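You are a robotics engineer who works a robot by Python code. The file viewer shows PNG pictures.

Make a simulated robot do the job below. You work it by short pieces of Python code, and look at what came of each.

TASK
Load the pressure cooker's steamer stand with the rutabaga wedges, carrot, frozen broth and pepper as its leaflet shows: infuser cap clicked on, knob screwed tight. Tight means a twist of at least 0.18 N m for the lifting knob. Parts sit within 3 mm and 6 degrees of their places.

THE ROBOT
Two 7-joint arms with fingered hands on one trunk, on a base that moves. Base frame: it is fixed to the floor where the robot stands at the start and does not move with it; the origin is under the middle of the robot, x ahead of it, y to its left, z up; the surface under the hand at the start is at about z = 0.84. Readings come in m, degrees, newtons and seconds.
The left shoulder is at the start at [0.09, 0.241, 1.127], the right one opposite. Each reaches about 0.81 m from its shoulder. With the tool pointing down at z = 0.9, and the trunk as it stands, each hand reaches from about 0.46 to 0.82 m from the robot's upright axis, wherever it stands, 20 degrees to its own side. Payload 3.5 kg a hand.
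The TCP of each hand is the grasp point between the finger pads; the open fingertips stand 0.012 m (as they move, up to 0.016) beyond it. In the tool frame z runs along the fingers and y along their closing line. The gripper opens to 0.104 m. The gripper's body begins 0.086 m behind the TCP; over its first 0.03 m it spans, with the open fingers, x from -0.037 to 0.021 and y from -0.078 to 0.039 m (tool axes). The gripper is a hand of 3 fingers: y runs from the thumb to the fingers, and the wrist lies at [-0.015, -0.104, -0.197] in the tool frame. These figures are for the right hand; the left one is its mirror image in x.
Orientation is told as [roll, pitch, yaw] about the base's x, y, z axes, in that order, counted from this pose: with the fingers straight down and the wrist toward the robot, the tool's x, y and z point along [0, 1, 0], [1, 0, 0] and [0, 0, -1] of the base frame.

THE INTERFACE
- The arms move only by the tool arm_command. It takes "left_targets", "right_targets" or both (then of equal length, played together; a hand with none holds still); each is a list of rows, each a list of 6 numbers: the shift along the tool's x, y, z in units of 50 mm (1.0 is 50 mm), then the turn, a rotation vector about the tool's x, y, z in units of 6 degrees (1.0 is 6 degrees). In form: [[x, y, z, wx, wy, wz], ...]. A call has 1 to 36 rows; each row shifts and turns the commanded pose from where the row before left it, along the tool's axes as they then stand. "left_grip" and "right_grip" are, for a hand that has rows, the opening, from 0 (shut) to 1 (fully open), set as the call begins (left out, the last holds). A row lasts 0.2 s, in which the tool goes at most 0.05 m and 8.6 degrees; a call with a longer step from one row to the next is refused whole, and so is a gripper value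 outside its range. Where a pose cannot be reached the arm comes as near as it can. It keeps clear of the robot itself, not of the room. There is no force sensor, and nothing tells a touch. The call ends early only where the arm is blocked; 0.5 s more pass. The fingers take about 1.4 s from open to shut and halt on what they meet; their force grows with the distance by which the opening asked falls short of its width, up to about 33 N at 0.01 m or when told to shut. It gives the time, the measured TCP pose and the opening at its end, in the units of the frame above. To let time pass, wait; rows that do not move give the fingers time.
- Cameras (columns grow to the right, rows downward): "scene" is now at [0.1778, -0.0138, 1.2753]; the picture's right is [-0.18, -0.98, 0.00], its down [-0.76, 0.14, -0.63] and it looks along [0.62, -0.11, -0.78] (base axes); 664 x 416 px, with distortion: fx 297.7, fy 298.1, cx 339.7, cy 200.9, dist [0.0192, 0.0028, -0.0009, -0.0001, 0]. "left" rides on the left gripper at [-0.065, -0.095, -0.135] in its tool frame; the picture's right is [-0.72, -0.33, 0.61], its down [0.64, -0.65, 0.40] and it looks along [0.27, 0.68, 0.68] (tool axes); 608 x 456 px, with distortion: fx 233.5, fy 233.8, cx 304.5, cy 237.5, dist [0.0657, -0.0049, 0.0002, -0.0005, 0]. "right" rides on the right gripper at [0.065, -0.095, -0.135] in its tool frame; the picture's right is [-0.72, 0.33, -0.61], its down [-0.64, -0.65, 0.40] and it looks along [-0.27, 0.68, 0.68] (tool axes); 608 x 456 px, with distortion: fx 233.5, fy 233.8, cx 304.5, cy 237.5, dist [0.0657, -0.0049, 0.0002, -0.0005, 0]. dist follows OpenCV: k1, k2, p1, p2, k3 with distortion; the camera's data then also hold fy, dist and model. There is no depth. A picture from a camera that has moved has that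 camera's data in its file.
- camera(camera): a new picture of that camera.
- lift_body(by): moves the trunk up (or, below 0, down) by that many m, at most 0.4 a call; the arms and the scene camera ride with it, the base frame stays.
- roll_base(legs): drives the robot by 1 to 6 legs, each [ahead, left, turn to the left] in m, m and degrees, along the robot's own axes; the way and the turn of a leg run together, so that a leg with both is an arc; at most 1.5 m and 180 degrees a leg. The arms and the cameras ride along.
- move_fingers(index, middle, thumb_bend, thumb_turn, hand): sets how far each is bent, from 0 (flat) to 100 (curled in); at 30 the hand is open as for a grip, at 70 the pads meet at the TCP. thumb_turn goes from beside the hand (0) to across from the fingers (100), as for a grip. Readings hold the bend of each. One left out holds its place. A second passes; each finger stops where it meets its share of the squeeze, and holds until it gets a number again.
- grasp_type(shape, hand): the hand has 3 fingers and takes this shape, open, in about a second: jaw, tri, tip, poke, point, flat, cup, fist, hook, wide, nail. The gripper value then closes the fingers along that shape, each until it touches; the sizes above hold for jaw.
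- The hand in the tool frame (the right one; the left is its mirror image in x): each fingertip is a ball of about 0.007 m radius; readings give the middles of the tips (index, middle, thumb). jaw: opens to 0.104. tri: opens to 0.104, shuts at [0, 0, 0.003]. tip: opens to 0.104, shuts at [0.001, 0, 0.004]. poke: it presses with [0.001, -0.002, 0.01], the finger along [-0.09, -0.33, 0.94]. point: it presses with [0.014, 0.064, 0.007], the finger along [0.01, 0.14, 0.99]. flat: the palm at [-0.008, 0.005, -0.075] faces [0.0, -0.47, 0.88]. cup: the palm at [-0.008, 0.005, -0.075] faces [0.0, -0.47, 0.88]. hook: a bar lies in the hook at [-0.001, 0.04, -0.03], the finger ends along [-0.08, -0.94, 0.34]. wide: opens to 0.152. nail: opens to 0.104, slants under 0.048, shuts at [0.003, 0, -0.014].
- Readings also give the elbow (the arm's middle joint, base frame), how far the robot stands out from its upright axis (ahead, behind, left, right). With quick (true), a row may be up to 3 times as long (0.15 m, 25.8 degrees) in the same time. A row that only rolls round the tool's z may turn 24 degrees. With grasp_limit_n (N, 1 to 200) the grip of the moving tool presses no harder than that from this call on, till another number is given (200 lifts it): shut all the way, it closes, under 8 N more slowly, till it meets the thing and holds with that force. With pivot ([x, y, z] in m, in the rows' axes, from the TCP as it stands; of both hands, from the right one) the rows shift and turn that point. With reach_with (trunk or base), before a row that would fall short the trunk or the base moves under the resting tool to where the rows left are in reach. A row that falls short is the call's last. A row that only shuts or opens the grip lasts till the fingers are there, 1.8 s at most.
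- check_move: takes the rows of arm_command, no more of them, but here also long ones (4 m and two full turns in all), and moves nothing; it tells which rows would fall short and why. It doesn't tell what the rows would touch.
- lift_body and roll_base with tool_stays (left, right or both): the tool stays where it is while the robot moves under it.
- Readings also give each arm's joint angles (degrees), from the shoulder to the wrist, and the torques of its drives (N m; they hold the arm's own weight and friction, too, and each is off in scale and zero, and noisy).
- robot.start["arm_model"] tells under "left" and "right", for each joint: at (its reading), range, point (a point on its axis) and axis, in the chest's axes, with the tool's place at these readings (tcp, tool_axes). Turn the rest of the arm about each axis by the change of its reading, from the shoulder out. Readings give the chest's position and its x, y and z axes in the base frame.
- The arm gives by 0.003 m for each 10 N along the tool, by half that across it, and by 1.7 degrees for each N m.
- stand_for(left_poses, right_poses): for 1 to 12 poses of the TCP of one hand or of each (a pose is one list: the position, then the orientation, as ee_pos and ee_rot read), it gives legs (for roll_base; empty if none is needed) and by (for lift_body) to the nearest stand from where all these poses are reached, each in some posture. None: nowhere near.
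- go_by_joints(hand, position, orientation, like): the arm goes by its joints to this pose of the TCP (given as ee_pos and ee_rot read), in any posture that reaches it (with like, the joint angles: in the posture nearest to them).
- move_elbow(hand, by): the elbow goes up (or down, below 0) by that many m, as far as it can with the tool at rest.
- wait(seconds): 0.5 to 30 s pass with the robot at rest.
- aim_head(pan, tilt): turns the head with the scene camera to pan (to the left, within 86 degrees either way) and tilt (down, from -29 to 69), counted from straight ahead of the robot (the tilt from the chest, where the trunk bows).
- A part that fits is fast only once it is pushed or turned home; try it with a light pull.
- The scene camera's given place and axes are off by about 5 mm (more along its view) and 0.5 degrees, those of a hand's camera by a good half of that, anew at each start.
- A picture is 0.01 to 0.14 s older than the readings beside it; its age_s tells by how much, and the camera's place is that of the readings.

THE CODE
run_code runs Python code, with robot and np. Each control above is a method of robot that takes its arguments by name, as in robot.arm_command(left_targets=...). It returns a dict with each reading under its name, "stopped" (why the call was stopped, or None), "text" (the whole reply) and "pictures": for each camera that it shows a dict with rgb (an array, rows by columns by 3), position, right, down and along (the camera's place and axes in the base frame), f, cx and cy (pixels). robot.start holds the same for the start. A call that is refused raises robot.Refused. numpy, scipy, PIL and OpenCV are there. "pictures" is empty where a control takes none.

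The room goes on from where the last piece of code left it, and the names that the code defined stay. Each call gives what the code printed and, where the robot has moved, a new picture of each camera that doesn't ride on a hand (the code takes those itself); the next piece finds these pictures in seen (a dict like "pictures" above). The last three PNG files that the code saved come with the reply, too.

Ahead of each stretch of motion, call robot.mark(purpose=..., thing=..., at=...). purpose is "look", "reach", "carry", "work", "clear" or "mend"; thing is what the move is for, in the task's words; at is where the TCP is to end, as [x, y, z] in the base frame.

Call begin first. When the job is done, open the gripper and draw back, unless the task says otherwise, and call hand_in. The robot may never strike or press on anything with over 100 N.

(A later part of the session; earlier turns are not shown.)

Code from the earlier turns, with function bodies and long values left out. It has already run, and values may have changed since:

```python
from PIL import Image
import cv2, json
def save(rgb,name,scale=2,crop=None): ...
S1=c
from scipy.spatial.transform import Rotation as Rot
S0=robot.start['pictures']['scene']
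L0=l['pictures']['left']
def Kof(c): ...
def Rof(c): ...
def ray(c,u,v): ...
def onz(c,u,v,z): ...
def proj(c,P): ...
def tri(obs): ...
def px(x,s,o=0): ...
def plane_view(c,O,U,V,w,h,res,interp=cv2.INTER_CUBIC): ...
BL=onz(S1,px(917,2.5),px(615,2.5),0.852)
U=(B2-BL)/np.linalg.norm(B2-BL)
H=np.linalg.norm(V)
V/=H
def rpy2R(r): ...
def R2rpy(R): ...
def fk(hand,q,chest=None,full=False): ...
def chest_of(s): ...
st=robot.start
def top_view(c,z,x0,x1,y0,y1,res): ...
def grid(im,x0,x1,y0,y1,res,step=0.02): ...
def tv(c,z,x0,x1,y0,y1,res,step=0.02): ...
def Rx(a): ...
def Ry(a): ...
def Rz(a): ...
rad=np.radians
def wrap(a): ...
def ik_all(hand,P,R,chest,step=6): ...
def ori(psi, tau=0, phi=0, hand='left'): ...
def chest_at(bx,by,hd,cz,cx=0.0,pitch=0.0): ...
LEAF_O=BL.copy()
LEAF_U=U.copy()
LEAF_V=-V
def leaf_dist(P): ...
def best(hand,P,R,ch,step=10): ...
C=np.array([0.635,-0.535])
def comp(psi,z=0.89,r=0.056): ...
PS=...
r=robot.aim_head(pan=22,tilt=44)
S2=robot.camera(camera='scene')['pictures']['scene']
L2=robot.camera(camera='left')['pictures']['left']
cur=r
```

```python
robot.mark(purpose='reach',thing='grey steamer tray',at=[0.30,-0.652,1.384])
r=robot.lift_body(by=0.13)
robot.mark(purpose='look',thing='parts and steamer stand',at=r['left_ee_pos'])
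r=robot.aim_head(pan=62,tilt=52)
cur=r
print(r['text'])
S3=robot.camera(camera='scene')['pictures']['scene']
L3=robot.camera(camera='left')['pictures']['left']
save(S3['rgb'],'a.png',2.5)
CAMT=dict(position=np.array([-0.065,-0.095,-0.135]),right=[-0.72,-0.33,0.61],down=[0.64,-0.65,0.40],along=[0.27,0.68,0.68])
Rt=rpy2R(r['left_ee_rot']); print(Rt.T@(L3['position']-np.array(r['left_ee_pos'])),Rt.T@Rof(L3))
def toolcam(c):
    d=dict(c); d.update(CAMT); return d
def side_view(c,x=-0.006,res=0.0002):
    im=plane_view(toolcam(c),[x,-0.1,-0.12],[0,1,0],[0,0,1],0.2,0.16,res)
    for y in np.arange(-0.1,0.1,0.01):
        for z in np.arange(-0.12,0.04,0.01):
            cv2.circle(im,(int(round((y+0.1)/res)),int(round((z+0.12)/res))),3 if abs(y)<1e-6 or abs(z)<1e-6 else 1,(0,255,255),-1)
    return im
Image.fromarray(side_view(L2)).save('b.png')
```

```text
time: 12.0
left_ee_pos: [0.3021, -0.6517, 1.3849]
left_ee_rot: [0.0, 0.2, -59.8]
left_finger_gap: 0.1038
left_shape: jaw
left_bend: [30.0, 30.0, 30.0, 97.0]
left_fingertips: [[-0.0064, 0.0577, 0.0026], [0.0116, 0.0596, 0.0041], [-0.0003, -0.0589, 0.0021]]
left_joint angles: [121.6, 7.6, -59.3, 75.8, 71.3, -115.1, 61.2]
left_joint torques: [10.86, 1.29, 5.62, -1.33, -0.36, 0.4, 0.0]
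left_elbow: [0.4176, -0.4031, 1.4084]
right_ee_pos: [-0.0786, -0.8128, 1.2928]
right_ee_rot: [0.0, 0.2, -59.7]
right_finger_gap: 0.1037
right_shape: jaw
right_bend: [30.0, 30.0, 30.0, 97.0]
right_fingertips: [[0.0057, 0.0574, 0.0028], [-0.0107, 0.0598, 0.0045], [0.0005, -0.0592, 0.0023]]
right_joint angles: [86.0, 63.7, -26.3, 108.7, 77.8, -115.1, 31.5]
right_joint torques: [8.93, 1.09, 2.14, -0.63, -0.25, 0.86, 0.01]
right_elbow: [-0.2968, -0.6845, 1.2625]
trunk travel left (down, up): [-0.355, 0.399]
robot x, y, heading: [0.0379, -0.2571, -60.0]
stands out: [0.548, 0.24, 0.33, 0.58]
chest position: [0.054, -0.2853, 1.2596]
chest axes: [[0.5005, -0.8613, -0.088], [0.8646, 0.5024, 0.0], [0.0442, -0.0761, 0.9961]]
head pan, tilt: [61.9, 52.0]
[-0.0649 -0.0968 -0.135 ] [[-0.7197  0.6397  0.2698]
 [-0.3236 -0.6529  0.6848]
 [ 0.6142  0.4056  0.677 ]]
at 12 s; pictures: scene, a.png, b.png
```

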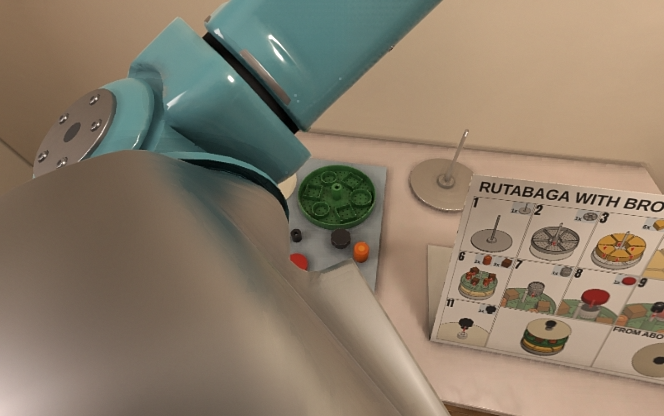

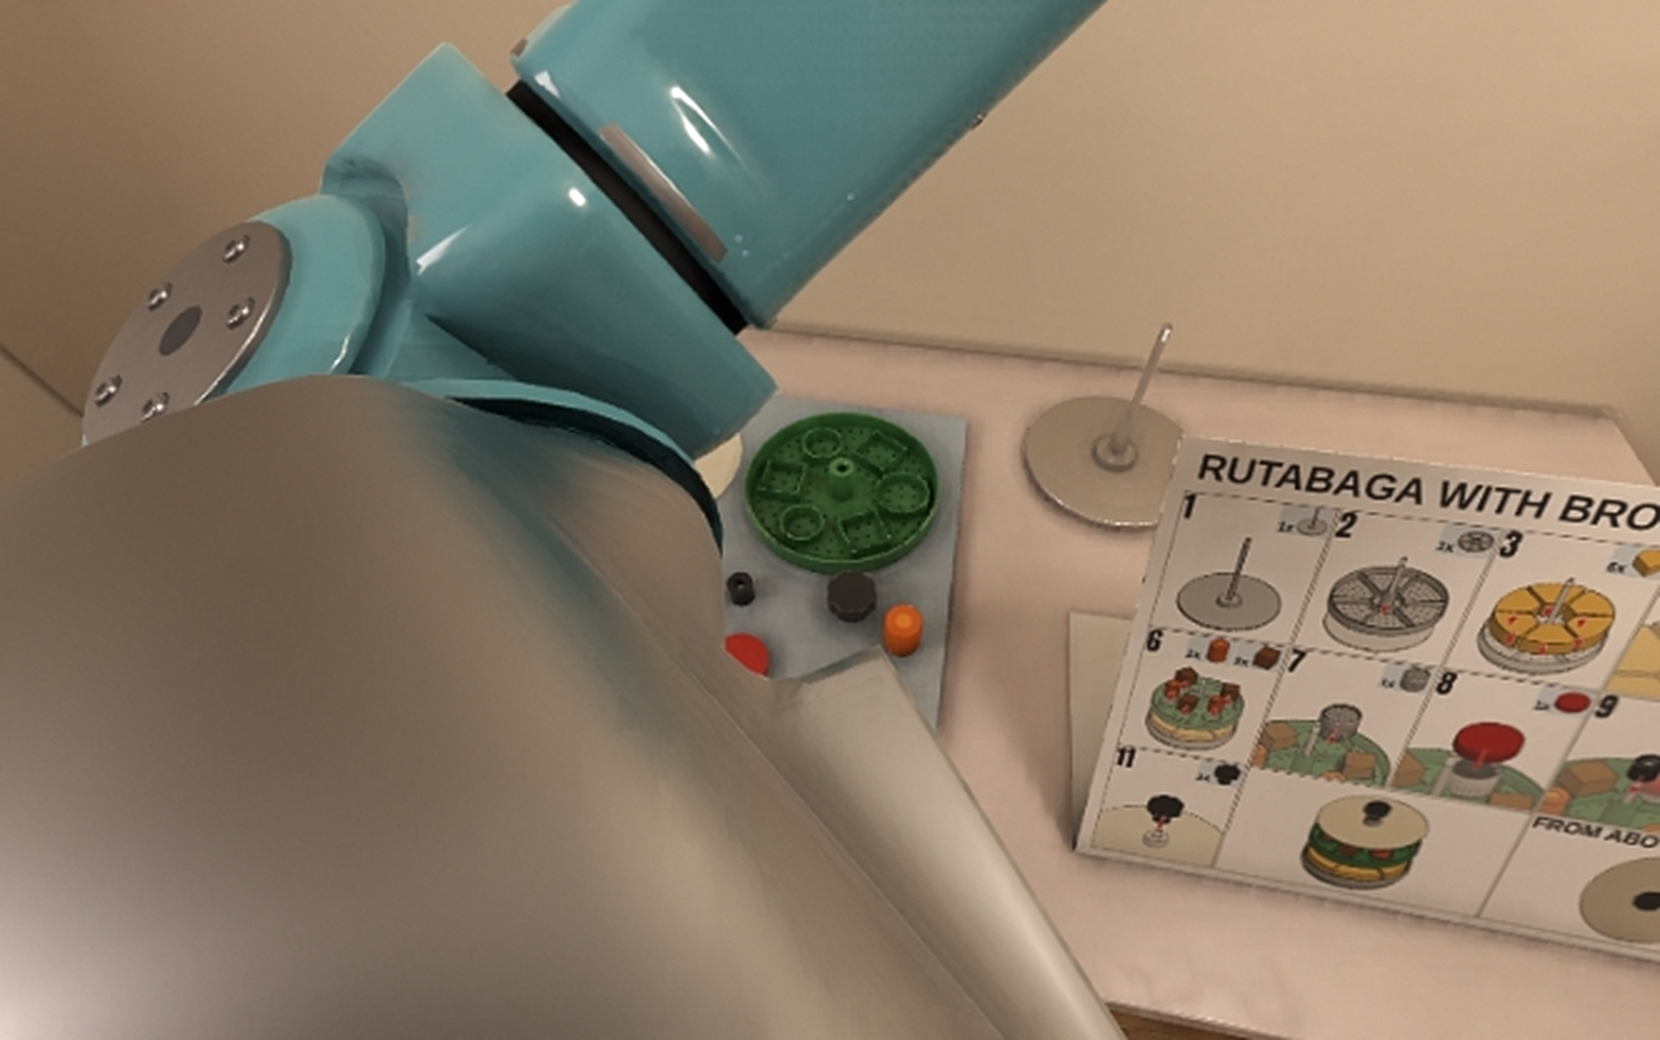

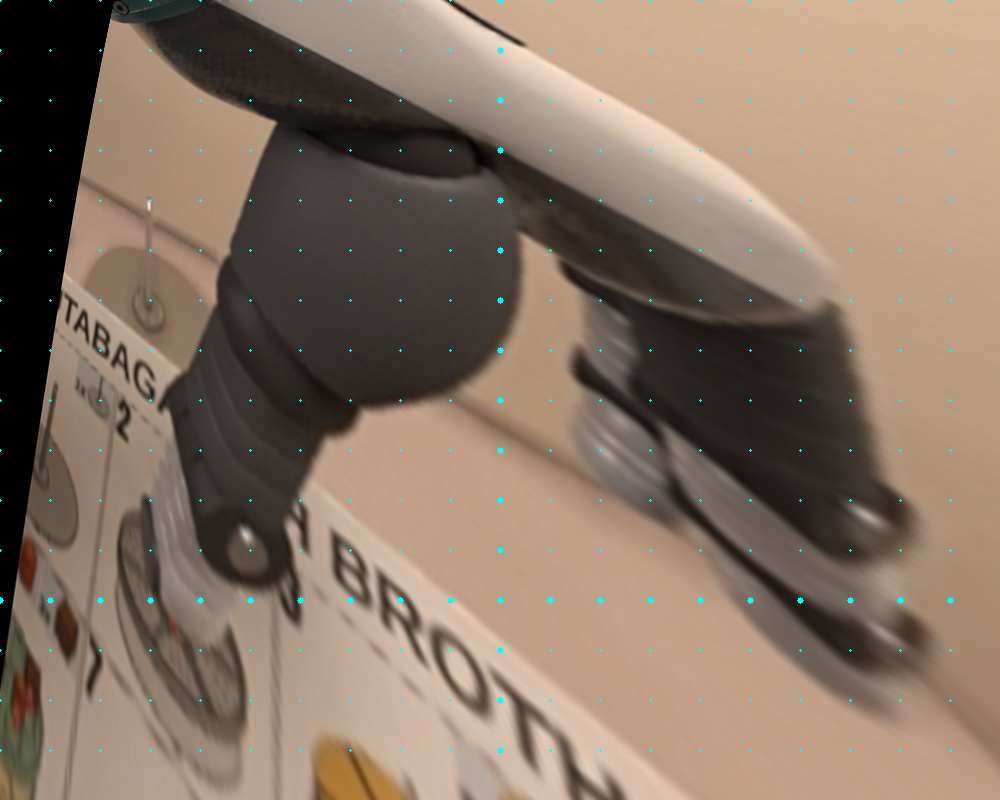

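```python
def hand_view(c,P,R,x=0,res=0.0002,y0=-0.1,z0=-0.12,w=0.2,h=0.16):
    im=plane_view(c,P+R@[x,y0,z0],R[:,1],R[:,2],w,h,res)
    for y in np.arange(y0,y0+w,0.01):
        for z in np.arange(z0,z0+h,0.01):
            cv2.circle(im,(int(round((y-y0)/res)),int(round((z-z0)/res))),3 if abs(y)<1e-6 or abs(z)<1e-6 else 1,(0,255,255),-1)
    return im
Image.fromarray(hand_view(S1,np.array(st['right_ee_pos']),rpy2R(st['right_ee_rot']),0.004)).save('a.png')
save(L3['rgb'],'b.png',2)
save(S2['rgb'],'c.png',2.5)
print(' '.join('%8s'%k for k in PS))
print(' '.join('%8d'%best('left',P,R,chest_of(cur),8)[0][0] for P,R in PS.values()))
```

```text
grey  greyTop   greyDn       W1       W2       W3       W5       W6      c20     c_40    c_100    c_160    cube1    cube3       sp  knobTop knobTop2 knobTop3
      37       31       45       25       25       19       17        0       39       68      -99      -99        4      -99       17       43       45       24
at 12 s; pictures: a.png, b.png, c.png
```

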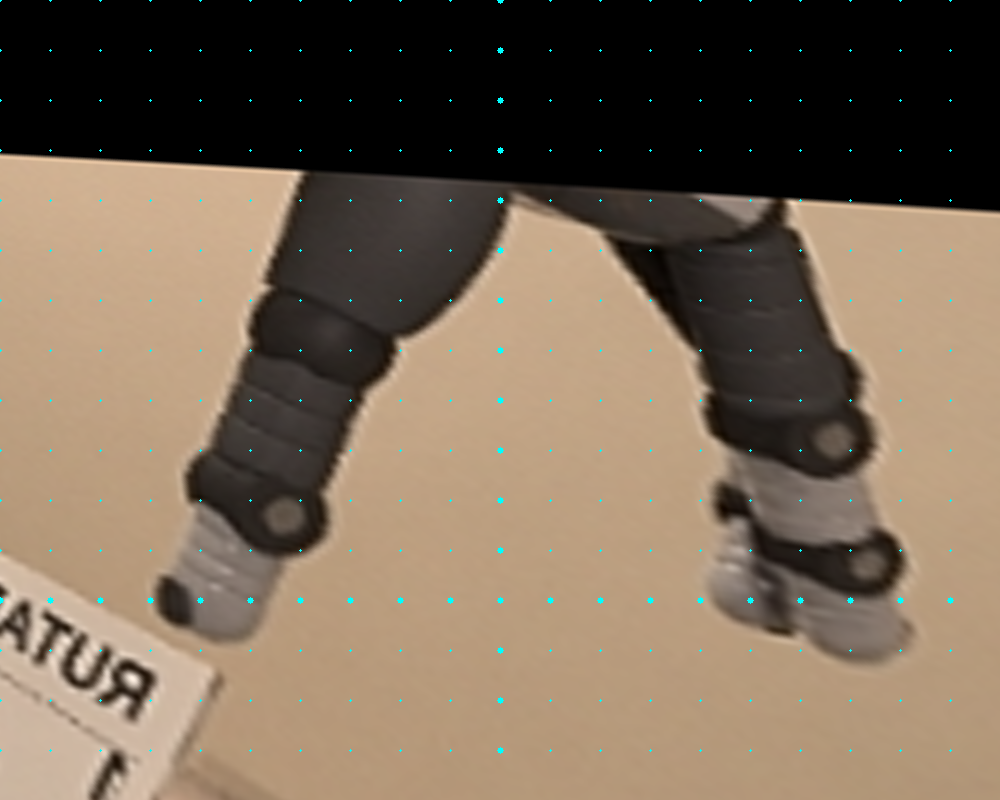

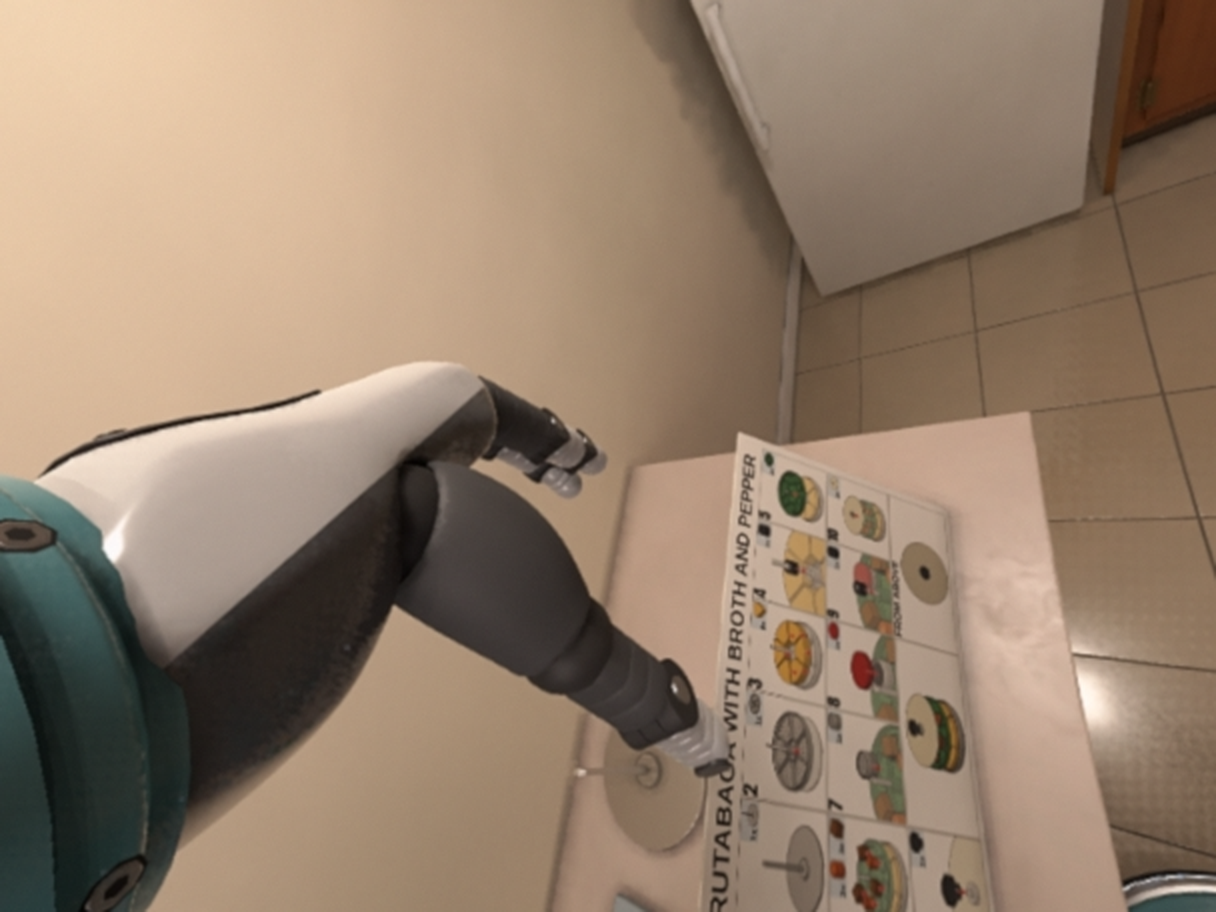

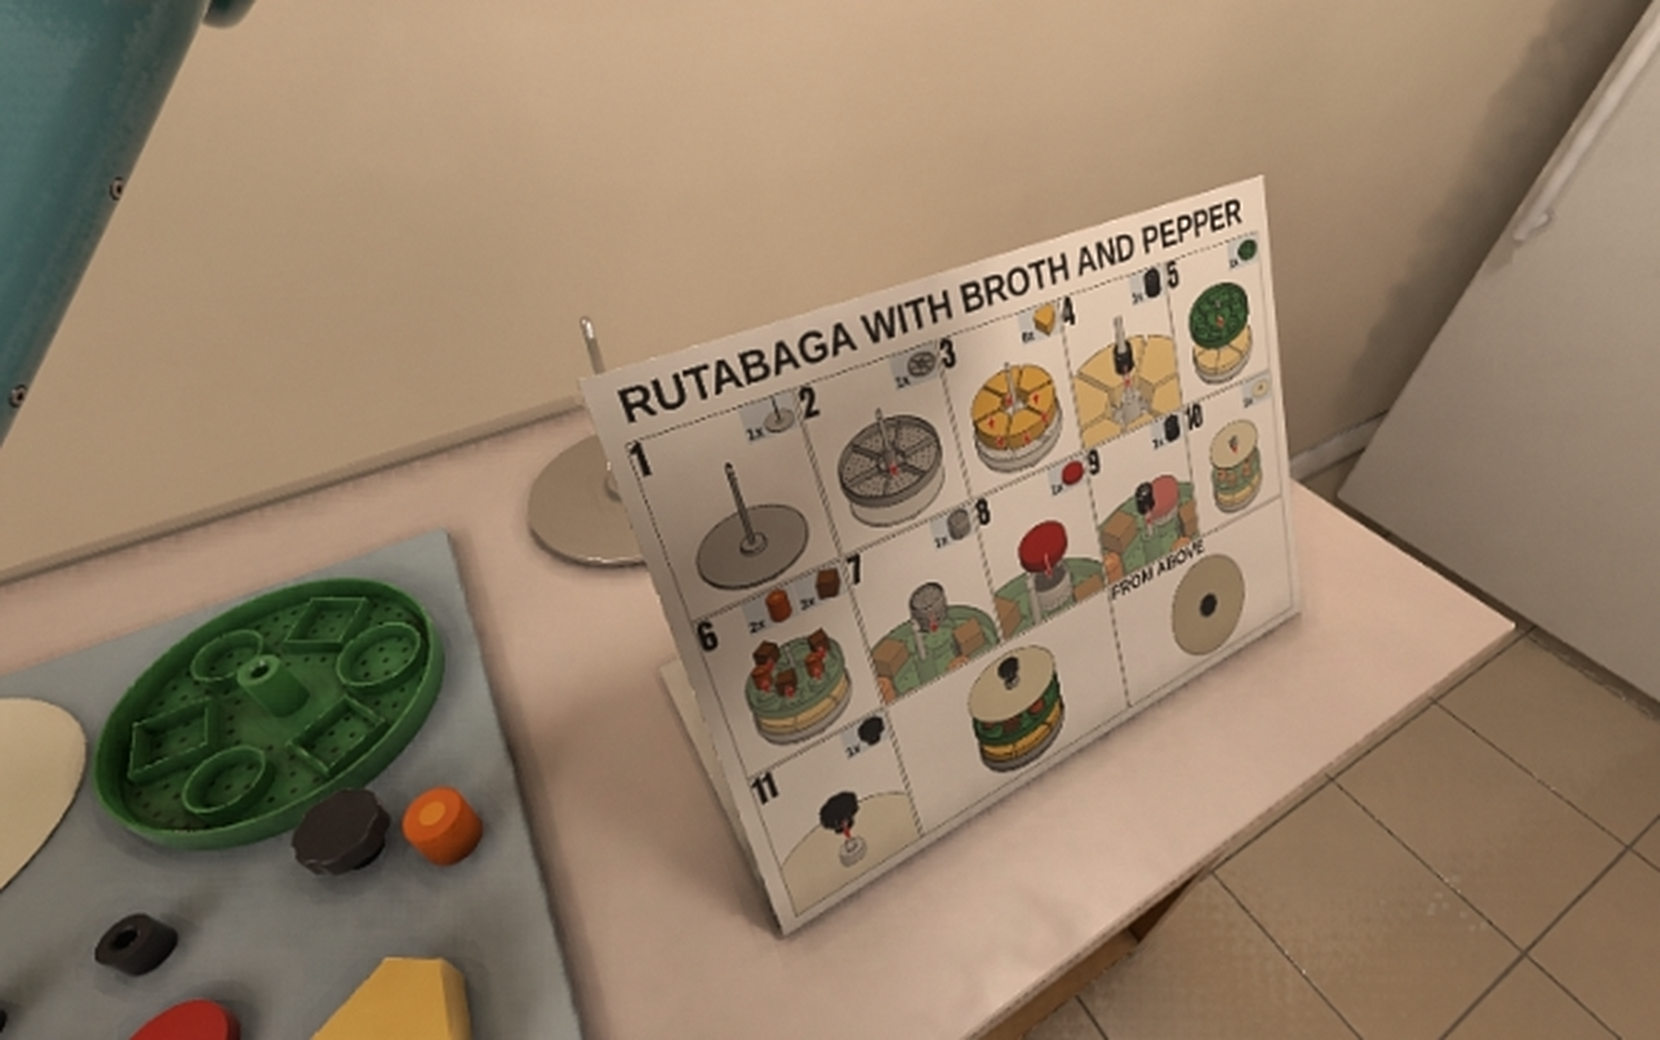

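```python
C=np.array([0.642,-0.538])
ch=chest_of(cur)
for dz,cx,pt in [(0,None,None),(0.1,0.003,0.5)]:
    c_=ch if cx is None else chest_at(0.037,-0.257,-60,1.26+dz,cx,pt)
    print('dz',dz)
    for tau in [25,-25]:
        for psi in range(-130,111,20):
            b,D=best('left',comp(psi),ori(psi,tau),c_,8); b2,D2=best('left',comp(psi,0.96),ori(psi,tau),c_,8)
            if b[1] is not None: print(' comp',tau,psi,int(b[0]),int(b2[0]),round(D,3),np.round(b[1]),np.round(b[2],2))
    for tau in [25,0,-25]:
        for psi in [140,-40]:
            b,D=best('left',[0.34,-0.28,0.875],ori(psi,tau),c_,6)
            print(' W6',tau,psi,int(b[0]),round(D,3),None if b[1] is None else (np.round(b[1]),np.round(b[2],2)))
for c,s in [(L0,st),(L3,cur)]:
    Rt=rpy2R(s['left_ee_rot']); print(Rt.T@(c['position']-np.array(s['left_ee_pos'])),(Rt.T@Rof(c)).ravel())
    P,R=fk('left',s['left_joint angles'],chest_of(s)); print(P-np.array(s['left_ee_pos']),R2rpy(R)-s['left_ee_rot'])
```

```text
dz 0
 comp 25 -70 41 53 0.559 [ 49.  29.  -2.  44.  61. -69. -28.] [ 0.5  -0.29  1.09]
 comp 25 -50 61 70 0.524 [ 38.  39. -16.  63.  62. -54.   6.] [ 0.51 -0.22  1.07]
 comp 25 -30 67 59 0.491 [ 33.  47. -25.  76.  45. -47.  48.] [ 0.52 -0.18  1.08]
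 comp 25 -10 58 51 0.466 [ 32.  49. -31.  85.  25. -56.  84.] [ 0.52 -0.17  1.08]
 comp 25 10 47 43 0.452 [ 50.  57. -64.  90.  22. -67. 123.] [ 0.55 -0.18  1.14]
 comp 25 30 31 26 0.452 [ 25.  11.   6.  90. -26. -83.  87.] [ 0.39 -0.26  0.99]
 comp 25 50 23 11 0.467 [ 30.   2.  10.  85. -43. -91. 100.] [ 0.36 -0.31  1.  ]
 comp 25 70 8 0 0.493 [  35.    5.    2.   76.  -42. -107.  122.] [ 0.38 -0.32  1.01]
 comp 25 90 6 6 0.526 [  94.   26. -135.   62.   93.  -89. -166.] [ 0.51 -0.37  1.23]
 comp 25 110 11 12 0.561 [  83.   22. -116.   43.   91. -103. -161.] [ 0.49 -0.38  1.19]
 comp -25 -130 63 55 0.479 [ 43.  51. -45.  81.  83. -47. -70.] [ 0.54 -0.19  1.11]
 comp -25 -110 59 52 0.468 [ 34.  41. -26.  85.  51. -53. -44.] [ 0.5  -0.2   1.06]
 comp -25 -90 59 52 0.467 [ 39.  42. -36.  85.  33. -54. -11.] [ 0.51 -0.22  1.07]
 comp -25 -70 60 54 0.478 [ 66.  48. -80.  81.  30. -54.  34.] [ 0.55 -0.25  1.15]
 comp -25 -50 50 44 0.497 [ 74.  43. -91.  74.  32. -65.  53.] [ 0.54 -0.28  1.17]
 comp -25 -30 42 35 0.523 [  80.   36. -100.   64.   41.  -72.   67.] [ 0.53 -0.32  1.18]
 comp -25 -10 37 30 0.551 [  83.   29. -109.   49.   55.  -78.   77.] [ 0.51 -0.35  1.19]
 comp -25 10 24 25 0.577 [ 73.  20. -76.  27.  33. -89.  74.] [ 0.47 -0.38  1.16]
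 W6 25 140 -99 0.33 None
 W6 25 -40 -99 0.221 None
 W6 0 140 12 0.291 (array([  12.,   58.,  -40.,  131.,   83., -100., -102.]), array([ 0.51, -0.1 ,  1.09]))
 W6 0 -40 -99 0.187 None
 W6 -25 140 14 0.298 (array([ -21.,   50.,   -0.,  130.,   87., -100., -135.]), array([ 0.44, -0.02,  1.07]))
 W6 -25 -40 -99 0.222 None
dz 0.1
 comp 25 -30 39 58 0.563 [ 35.  22.   1.  41.  37. -38.  10.] [ 0.45 -0.26  1.14]
 comp 25 -10 53 69 0.539 [ 30.  32. -26.  56.  17. -38.  72.] [ 0.46 -0.21  1.14]
 comp 25 10 59 52 0.527 [ 32.  36. -41.  62.   6. -53. 110.] [ 0.47 -0.21  1.15]
 comp 25 30 45 37 0.528 [ 29.  25. -26.  61. -10. -69. 118.] [ 0.44 -0.23  1.13]
 comp 25 50 34 24 0.542 [ 31.  14. -13.  54. -25. -80. 127.] [ 0.4  -0.28  1.12]
 comp 25 70 13 10 0.566 [ 48.  20. -55.  39.  13. -91. 159.] [ 0.44 -0.31  1.18]
 comp -25 -130 47 64 0.55 [ 34.  28. -20.  50.  72. -52. -99.] [ 0.46 -0.24  1.15]
 comp -25 -110 53 68 0.54 [ 35.  32. -35.  56.  61. -36. -62.] [ 0.47 -0.23  1.16]
 comp -25 -90 53 67 0.54 [ 39.  31. -44.  56.  34. -33. -18.] [ 0.47 -0.24  1.16]
 comp -25 -70 47 63 0.55 [ 42.  27. -46.  50.  14. -41.  12.] [ 0.46 -0.27  1.17]
 comp -25 -50 34 55 0.568 [ 43.  12. -16.  37. -16. -47.  19.] [ 0.41 -0.32  1.16]
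 W6 25 140 -99 0.422 None
 W6 25 -40 19 0.32 (array([-47.,  56., -28., 125., -44., -37., 122.]), array([0.41, 0.06, 1.22]))
 W6 0 140 34 0.383 (array([  33.,   56.,  -79.,  109.,   83.,  -78., -113.]), array([ 0.51, -0.13,  1.2 ]))
 W6 0 -40 12 0.291 (array([-52.,  -0.,  -2., 131., -20., -45.,  31.]), array([0.14, 0.03, 1.15]))
 W6 -25 140 26 0.39 (array([  -3.,   58.,  -37.,  107.,   89.,  -76., -146.]), array([ 0.48, -0.04,  1.18]))
 W6 -25 -40 19 0.322 (array([-44.,  -3., -17., 124., -56., -65.,  37.]), array([ 0.14, -0.  ,  1.12]))
[-0.063  -0.0952 -0.1351] [-0.718   0.6416  0.2698 -0.3265 -0.6529  0.6835  0.6146  0.4027  0.6783]
[0.0006 0.0015 0.0011] [ 0.0611  0.1303 -0.0229]
[-0.0649 -0.0968 -0.135 ] [-0.7197  0.6397  0.2698 -0.3236 -0.6529  0.6848  0.6142  0.4056  0.677 ]
[-0.0015  0.0011 -0.0005] [ 0.0275 -0.0492 -0.0222]
at 12 s; pictures: none, as the robot has not moved
```

```python
import time
from scipy.interpolate import CubicSpline, PchipInterpolator
from scipy.spatial.transform import Slerp, RotationSpline
CMD=[np.array([0.3013,-0.6518,1.3845]),rpy2R([0,0.1,-59.8])]
LOG=[]
def make_path(wps,v=0.04,w=7.0,start=None,ease=3.0,slow_end=None):
    P0,R0_=start if start is not None else CMD
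    Ps=[np.array(P0,float)]+[np.array(p,float) for p,_ in wps]; Rs=[R0_]
    for _,r_ in wps: Rs.append(Rs[-1] if r_ is None else r_)
    Ps=np.array(Ps); RR=Rot.from_matrix(np.array(Rs))
    dl=[max(np.linalg.norm(Ps[i+1]-Ps[i])/v,np.degrees((RR[i].inv()*RR[i+1]).magnitude())/w,1e-3) for i in range(len(wps))]
    t=np.r_[0,np.cumsum(dl)]
    if len(wps)==1:
        fp=lambda s: Ps[0]+np.outer(s/t[-1],Ps[1]-Ps[0]); fr=Slerp(t,RR)
    else:
        fp=PchipInterpolator(t,Ps); sl=Slerp(t,RR)
        # monotone progress between the keyed orientations
        ang=np.r_[0,np.cumsum([(RR[i].inv()*RR[i+1]).magnitude()+1e-7 for i in range(len(wps))])]
        fa=PchipInterpolator(t,ang); fr=lambda s: sl(np.clip(np.interp(fa(s),ang,t),0,t[-1]))
    s=np.linspace(0,t[-1],600); p=fp(s); rr=fr(s)
    ds=np.maximum(np.linalg.norm(np.diff(p,axis=0),axis=1)/v,np.degrees((rr[:-1].inv()*rr[1:]).magnitude())/w)
    L=np.r_[0,np.cumsum(ds+1e-9)]
    e=min(ease,np.sqrt(L[-1]*ease)) if ease else 0
    n=max(1,int(np.ceil(L[-1]+e)))
    tt=np.linspace(0,n,2001); sp=np.minimum(1,np.minimum(tt,n-tt)/max(min(e,n/2),1e-6)); cum=np.r_[0,np.cumsum((sp[1:]+sp[:-1])/2)]; cum*=L[-1]/cum[-1]
    sk=np.interp(np.interp(np.arange(1,n+1),tt,cum),L,s); sk[-1]=t[-1]
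    return list(zip(fp(sk),fr(sk).as_matrix()))
def rows_of(path,start=None):
    P,R=start if start is not None else CMD; rows=[]
    for p,r_ in path:
        rows.append([float(x) for x in np.r_[R.T@(p-P)/0.05,np.degrees(Rot.from_matrix(R.T@r_).as_rotvec())/6]]); P,R=p,r_
    return rows
def chk(path):
    rows=rows_of(path); t=robot.check_move(left_targets=rows[:36])['text']; print(len(rows),'rows;',t.replace('\n',' | ')[:600]); return t
def meas(s=None):
    s=s or cur; return np.array(s['left_ee_pos']),rpy2R(s['left_ee_rot'])
def report(r):
    P,R=meas(r)
    print('t',r['time'],'stopped',r['stopped'],'pos',P,'dP(mm)',np.round((P-CMD[0])*1000,1),'dR',np.round(np.degrees(Rot.from_matrix(R@CMD[1].T).as_rotvec()),2),'gap',r['left_finger_gap'],'bend',r['left_bend'])
    print('   q',r['left_joint angles'],'elbow',r['left_elbow'],'chest z',r['chest position'][2],'tq',r['left_joint torques'])
def play(path,grip=None,**kw):
    global cur
    for i in range(0,len(path),36):
        seg=path[i:i+36]; a=dict(left_targets=rows_of(seg),**kw)
        if grip is not None: a['left_grip']=float(grip)
        r=robot.arm_command(**a); cur=r
        CMD[0],CMD[1]=np.array(seg[-1][0]),seg[-1][1]
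        LOG.append((CMD[0].copy(),CMD[1].copy(),{k:v for k,v in r.items() if k!='pictures'}))
        report(r)
        if r['stopped'] or np.linalg.norm(meas(r)[0]-CMD[0])>0.012:
            print(r['text']); raise RuntimeError('move ended short')
    return r
PIC={}
def snap(name,cam='left'):
    c=robot.camera(camera=cam)['pictures'][cam]; c['cmd']=(CMD[0].copy(),CMD[1].copy()); c['meas']=meas(); c['state']={k:v for k,v in cur.items() if k!='pictures'}; c['cam']=cam; PIC[name]=c; return c
Mt=np.array([-0.064,-0.096,-0.135]); MR=Rot.from_matrix(np.array([rpy2R(s['left_ee_rot']).T@Rof(c) for c,s in [(L0,st),(L3,cur)]])).mean().as_matrix()
def camat(P,R,base=None):
    d=dict(base if base is not None else L0); Rc=R@MR
    d.update(position=np.array(P)+R@Mt,right=Rc[:,0],down=Rc[:,1],along=Rc[:,2]); return d
def circ(c,r,n=60,R=np.eye(3)):
    a=np.linspace(0,2*np.pi,n); return np.array(c)+np.c_[r*np.cos(a),r*np.sin(a),0*a]@R.T
def overlay(c,curves,scale=2,crop=None,name=None,gain=1.0,th=1):
    x0,y0,x1,y1=crop or (0,0,c['rgb'].shape[1],c['rgb'].shape[0])
    im=np.array(Image.fromarray(c['rgb']).crop((x0,y0,x1,y1)).resize((int((x1-x0)*scale),int((y1-y0)*scale)),Image.BICUBIC))
    if gain!=1: im=(255*(im/255.)**(1/gain)).astype(np.uint8)
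    cols=[(0,255,255),(255,0,255),(0,255,0),(255,255,255),(255,0,0),(80,120,255)]
    for i,cv in enumerate(curves):
        col=cols[0]
        if isinstance(cv,tuple): cv,k=cv; col=cols[k]
        cv=np.atleast_2d(cv); ok=((cv-c['position'])@Rof(c))[:,2]>0.02
        if not ok.any(): continue
        uv=(proj(c,cv[ok])+0.5-[x0,y0])*scale-0.5; uv=np.clip(uv,-1e4,1e4)
        if len(uv)==1: cv2.circle(im,tuple(int(round(t)) for t in uv[0]),3,col,1)
        else: cv2.polylines(im,[np.round(uv*16).astype(np.int32)],False,col,th,cv2.LINE_AA,4)
    if name: Image.fromarray(im).save(name)
    return im
stand_curves=[circ([*C,0.85],0.085),np.array([[*C,0.86],[*C,1.02]])]
WP1=([0.55,-0.36,1.09],ori(-15,15)); WP2=([0.652,0.09,0.96],ori(16,30))
a=overlay(camat(*WP1,L2),stand_curves+[circ([0.583,-0.275,0.87],0.09)],1.3)
b=overlay(camat(*WP2,L2),[circ([0.659,0.107,0.87],0.09),circ([0.659,0.107,0.892],0.012),circ([0.627,-0.084,0.855],0.09)],1.3)
Image.fromarray(np.hstack([a,b])).save('a.png')
chk(make_path([WP1])); chk(make_path([WP1,WP2]))
```

```text
16 rows; left hand would fall short: row 12, 13, 14, 15 (row 12: joint 4 at its end (1 is at the shoulder); short by 0.037 m and 4.0 degrees; the last pose is in reach with the trunk moved by 0.1 m; with reach_with the robot looks for a place from which the rows are in reach) | left fingertips at the last pose, as now bent (base frame): [[0.605, -0.381, 1.089], [0.61, -0.366, 1.084], [0.493, -0.345, 1.088]]
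28 rows; left hand would fall short: row 13, 14, 15, 16, 17, 18 (row 13: joint 4 at its end (1 is at the shoulder); short by 0.04 m and 4.0 degrees; another posture of the arm reaches the last pose; with reach_with the robot looks for a place from which the rows are in reach) | left fingertips at the last pose, as now bent (base frame): [[0.71, 0.1, 0.961], [0.707, 0.114, 0.952], [0.596, 0.073, 0.959]]
at 12 s; pictures: scene, a.png
```

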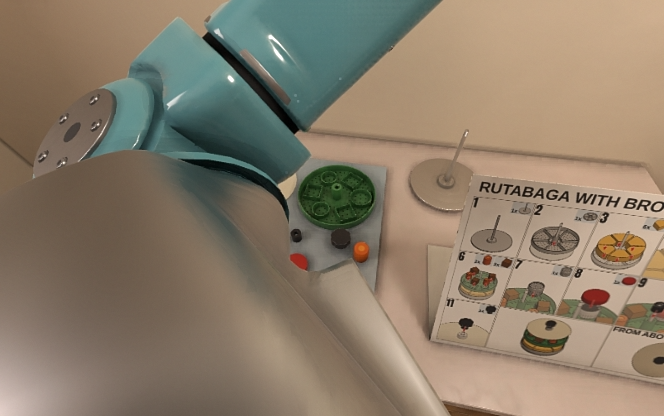

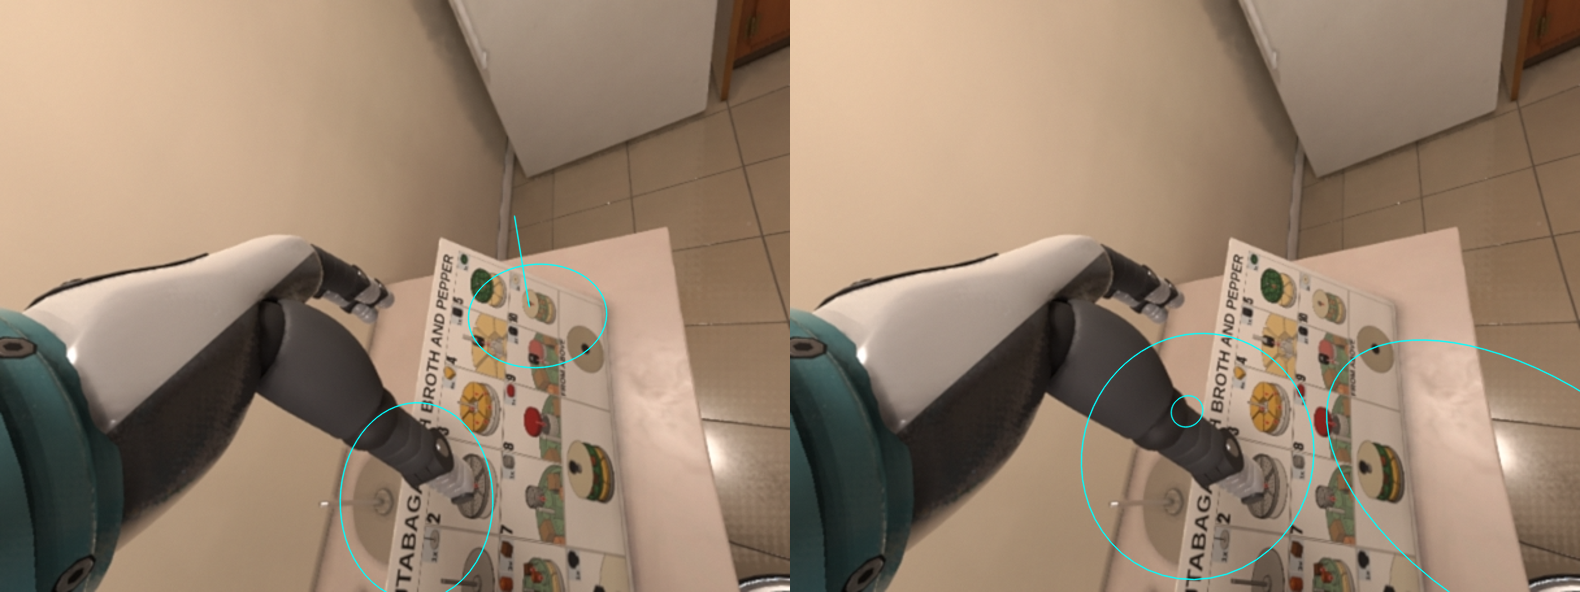

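```python
def lchk(path,every=2):
    ch=chest_of(cur); out=[]
    for i,(p,R) in enumerate(path):
        if i%every and i<len(path)-1: continue
        b,D=best('left',p,R,ch,10); out.append('%d:%d/%.2f'%(i,b[0],D))
    print(' '.join(out))
HUB=np.array([0.659,0.107,0.8924])
Rg=ori(16,30)
WP1=([0.645,-0.40,1.09],ori(-20,18)); WP2=(HUB+[0,0,-0.005]-0.06*Rg[:,2]+[0,0,0.01],Rg)
p1=make_path([([0.55,-0.55,1.25],ori(-42,8)),WP1]); lchk(p1); chk(p1)
p2=make_path([([0.68,-0.17,1.01],ori(-2,25)),WP2],start=WP1); lchk(p2); chk(p1+p2)
a=overlay(camat(*WP1,L2),stand_curves+[circ([0.583,-0.275,0.87],0.09)],1.3)
b=overlay(camat(*WP2,L2),[circ([0.659,0.107,0.87],0.09),circ([0.659,0.107,0.892],0.012),circ([0.627,-0.084,0.855],0.09)],1.3)
Image.fromarray(np.hstack([a,b])).save('a.png')
```

```text
0:22/0.49 2:25/0.47 4:28/0.45 6:31/0.43 8:32/0.40 10:32/0.37 12:25/0.35 14:20/0.33 16:19/0.32
17 rows; every row is in reach | left fingertips at the last pose, as now bent (base frame): [[0.698, -0.426, 1.09], [0.704, -0.411, 1.084], [0.59, -0.38, 1.089]]
0:19/0.32 2:17/0.31 4:17/0.31 6:20/0.32 8:25/0.35 10:32/0.37 12:34/0.41 14:38/0.45 16:32/0.49 17:31/0.49
35 rows; every row is in reach | left fingertips at the last pose, as now bent (base frame): [[0.709, 0.146, 0.95], [0.706, 0.159, 0.94], [0.595, 0.119, 0.947]]
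at 12 s; pictures: scene, a.png
```

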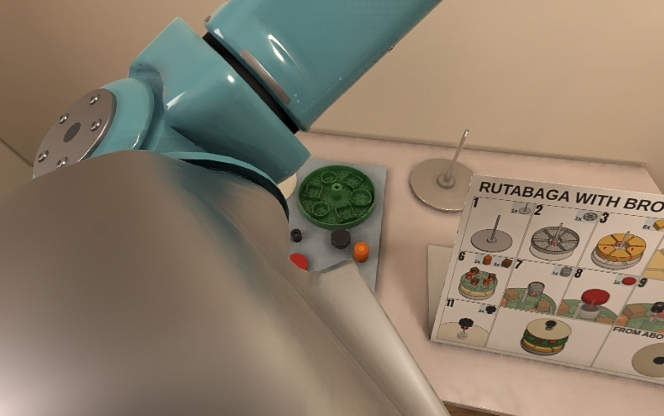

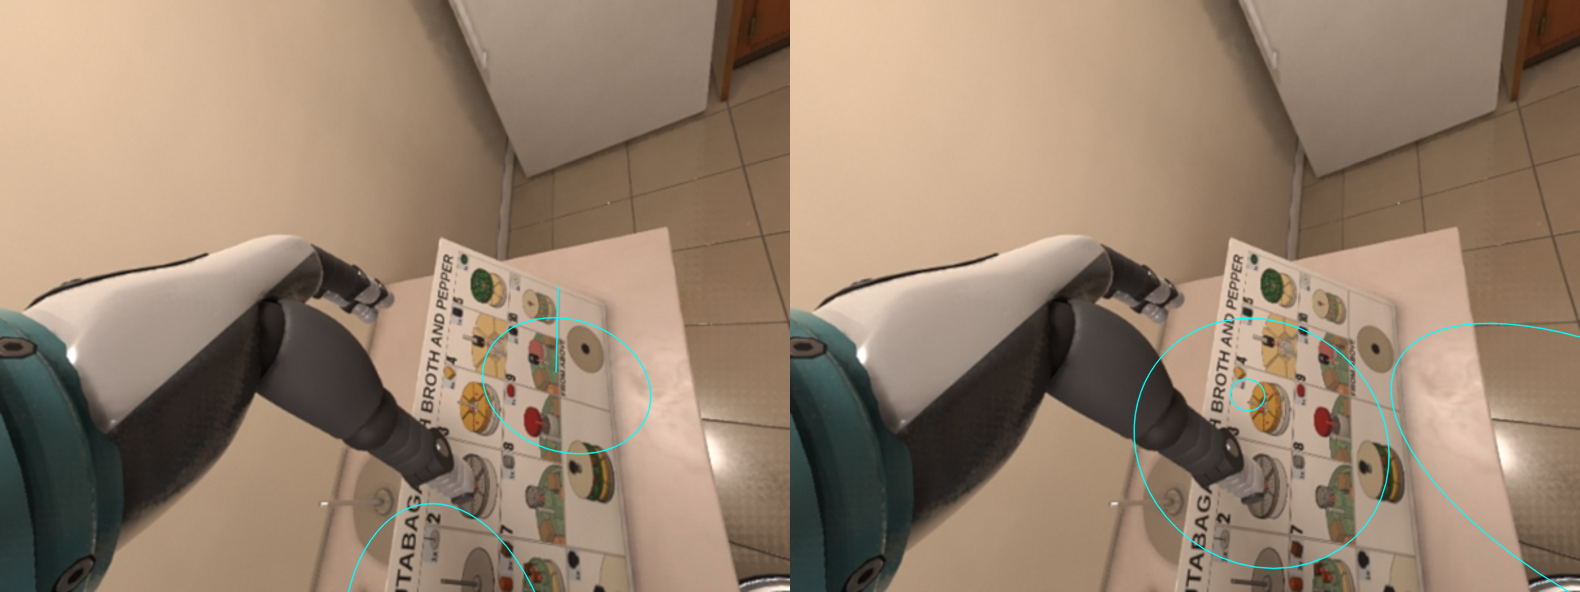

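```python
robot.mark(purpose='reach',thing='grey steamer tray',at=list(map(float,WP2[0])))
play(p1); c=snap('w1'); snap('w1s','scene')
play(p2,grip=0.55); c2=snap('w2'); snap('w2s','scene')
print(cur['left_fingertips'])
overlay(c,stand_curves,2.5,name='a.png')
overlay(c2,[circ([0.659,0.107,0.87],0.09),circ([0.659,0.107,0.892],0.012)]+[(CMD[0]+CMD[1]@np.array(t),1) for t in cur['left_fingertips']],2.5,name='b.png')
```

```text
t 15.7 stopped None pos [ 0.6469 -0.4006  1.091 ] dP(mm) [ 1.9 -0.6  1. ] dR [-0.13 -0.06 -0.1 ] gap 0.1038 bend [30.0, 30.0, 30.0, 97.0]
   q [93.4, 98.0, -85.8, 124.3, 61.5, -63.7, 78.8] elbow [0.5266, -0.0177, 1.2635] chest z 1.2615 tq [4.0, -0.07, 7.23, -0.85, -0.25, 0.38, 0.0]
t 20.5 stopped None pos [0.6509 0.1357 0.9486] dP(mm) [ 0.2 -0.1 -0.8] dR [-0.14 -0.25 -0.1 ] gap 0.0566 bend [48.0, 48.0, 48.0, 100.0]
   q [68.1, 132.1, -141.9, 76.9, 53.8, 37.4, 96.2] elbow [0.3865, 0.093, 1.3236] chest z 1.2599 tq [-6.85, 5.78, 3.51, -2.93, 0.49, 0.4, -0.06]
[[-0.0064, 0.0358, 0.004], [0.0112, 0.0356, 0.0036], [-0.0002, -0.0371, 0.0029]]
at 20 s; pictures: scene, a.png, b.png
```

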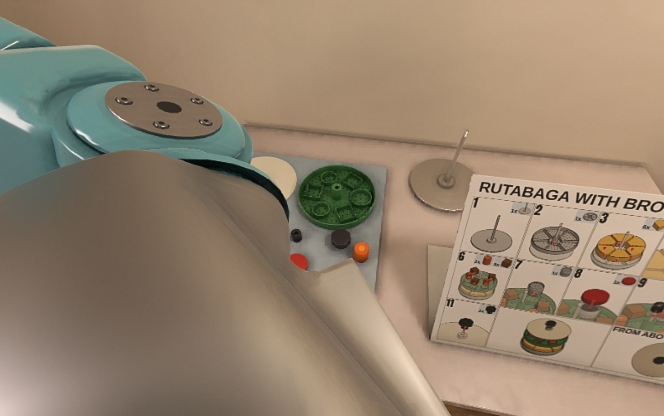

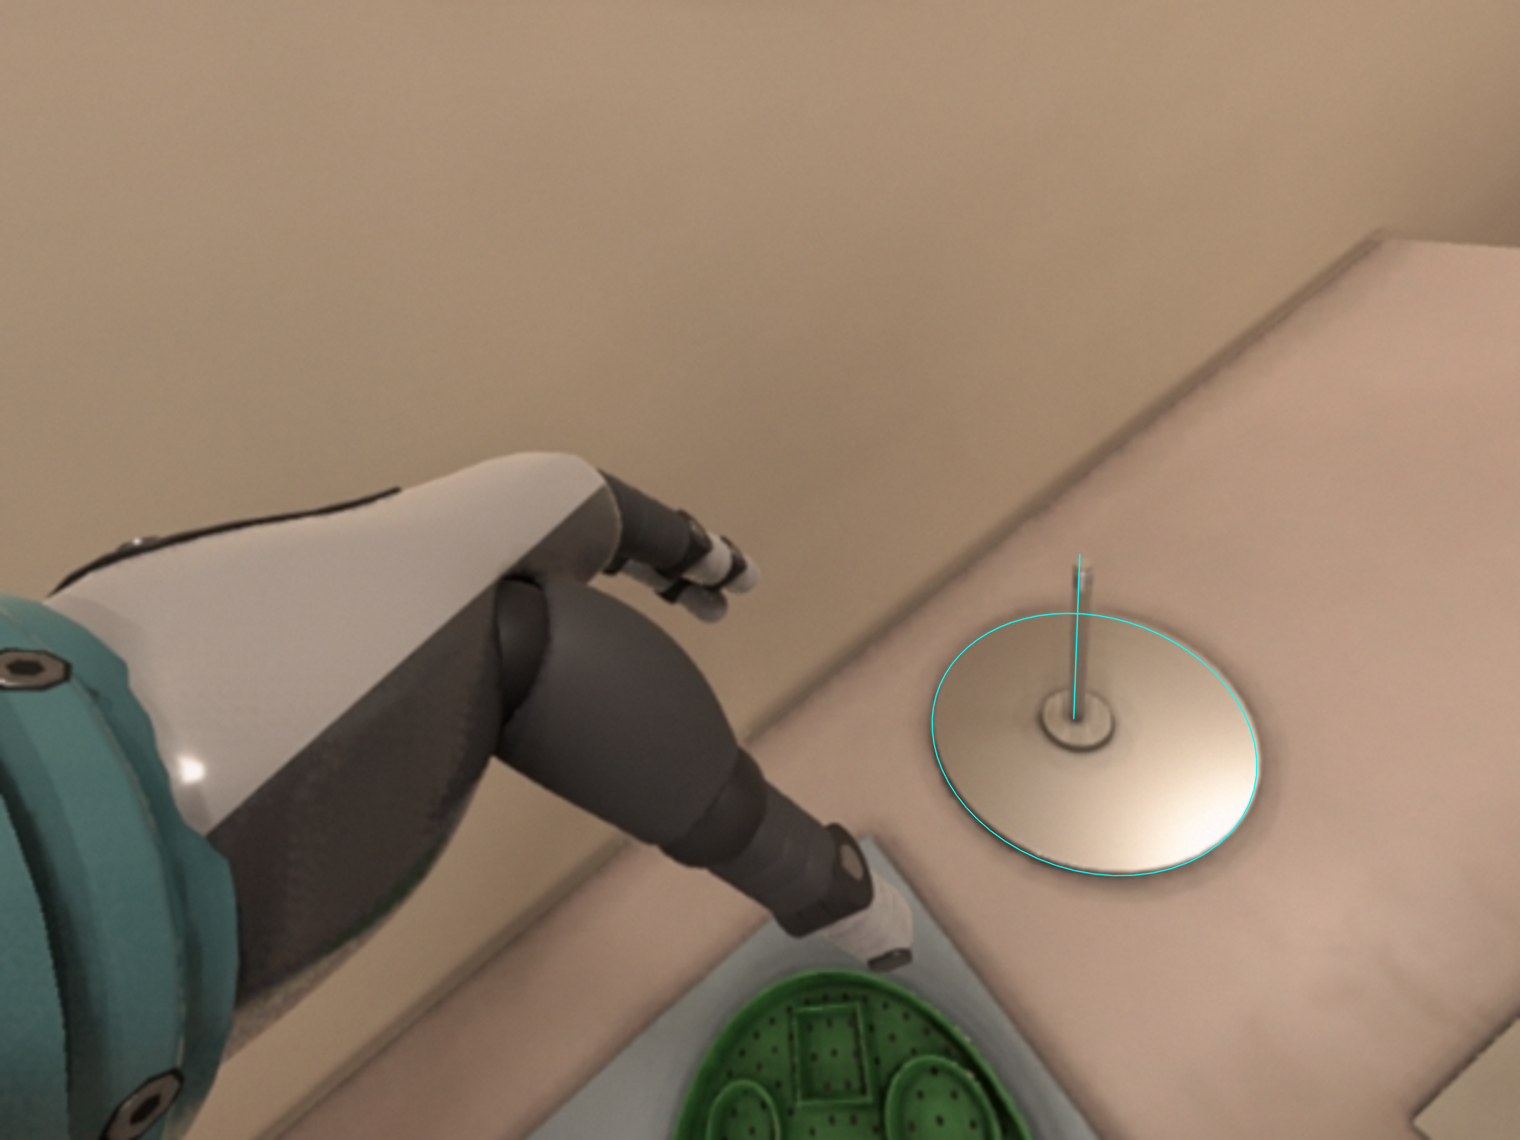

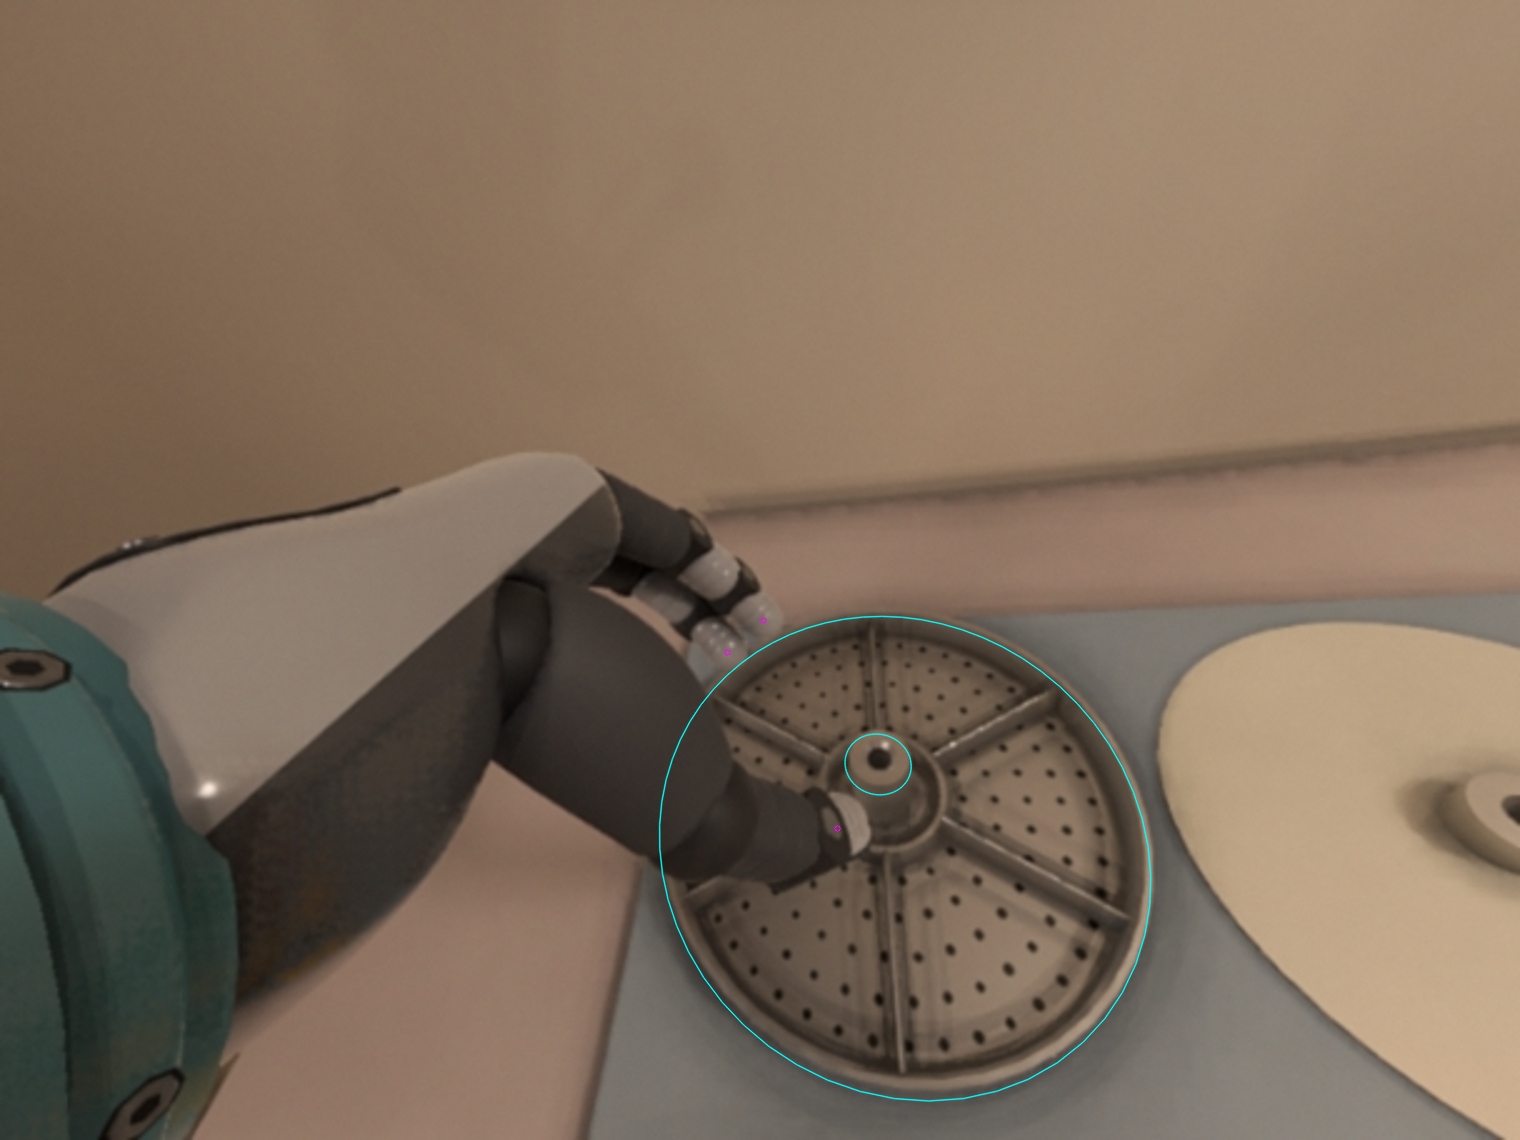

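```python
overlay(PIC['w2'],[],6,(255,235,475,445),'a.png',gain=1.4)
a=overlay(PIC['w1'],[],10,(400,215,465,310),gain=1.1)
b=overlay(S0,[],10,(520,45,590,140),gain=1.1)
Image.fromarray(np.hstack([a,b])).save('b.png')
overlay(S0,[],12,(182,118,292,200),'c.png',gain=1.3)
```

```text
at 20 s; pictures: a.png, b.png, c.png
```

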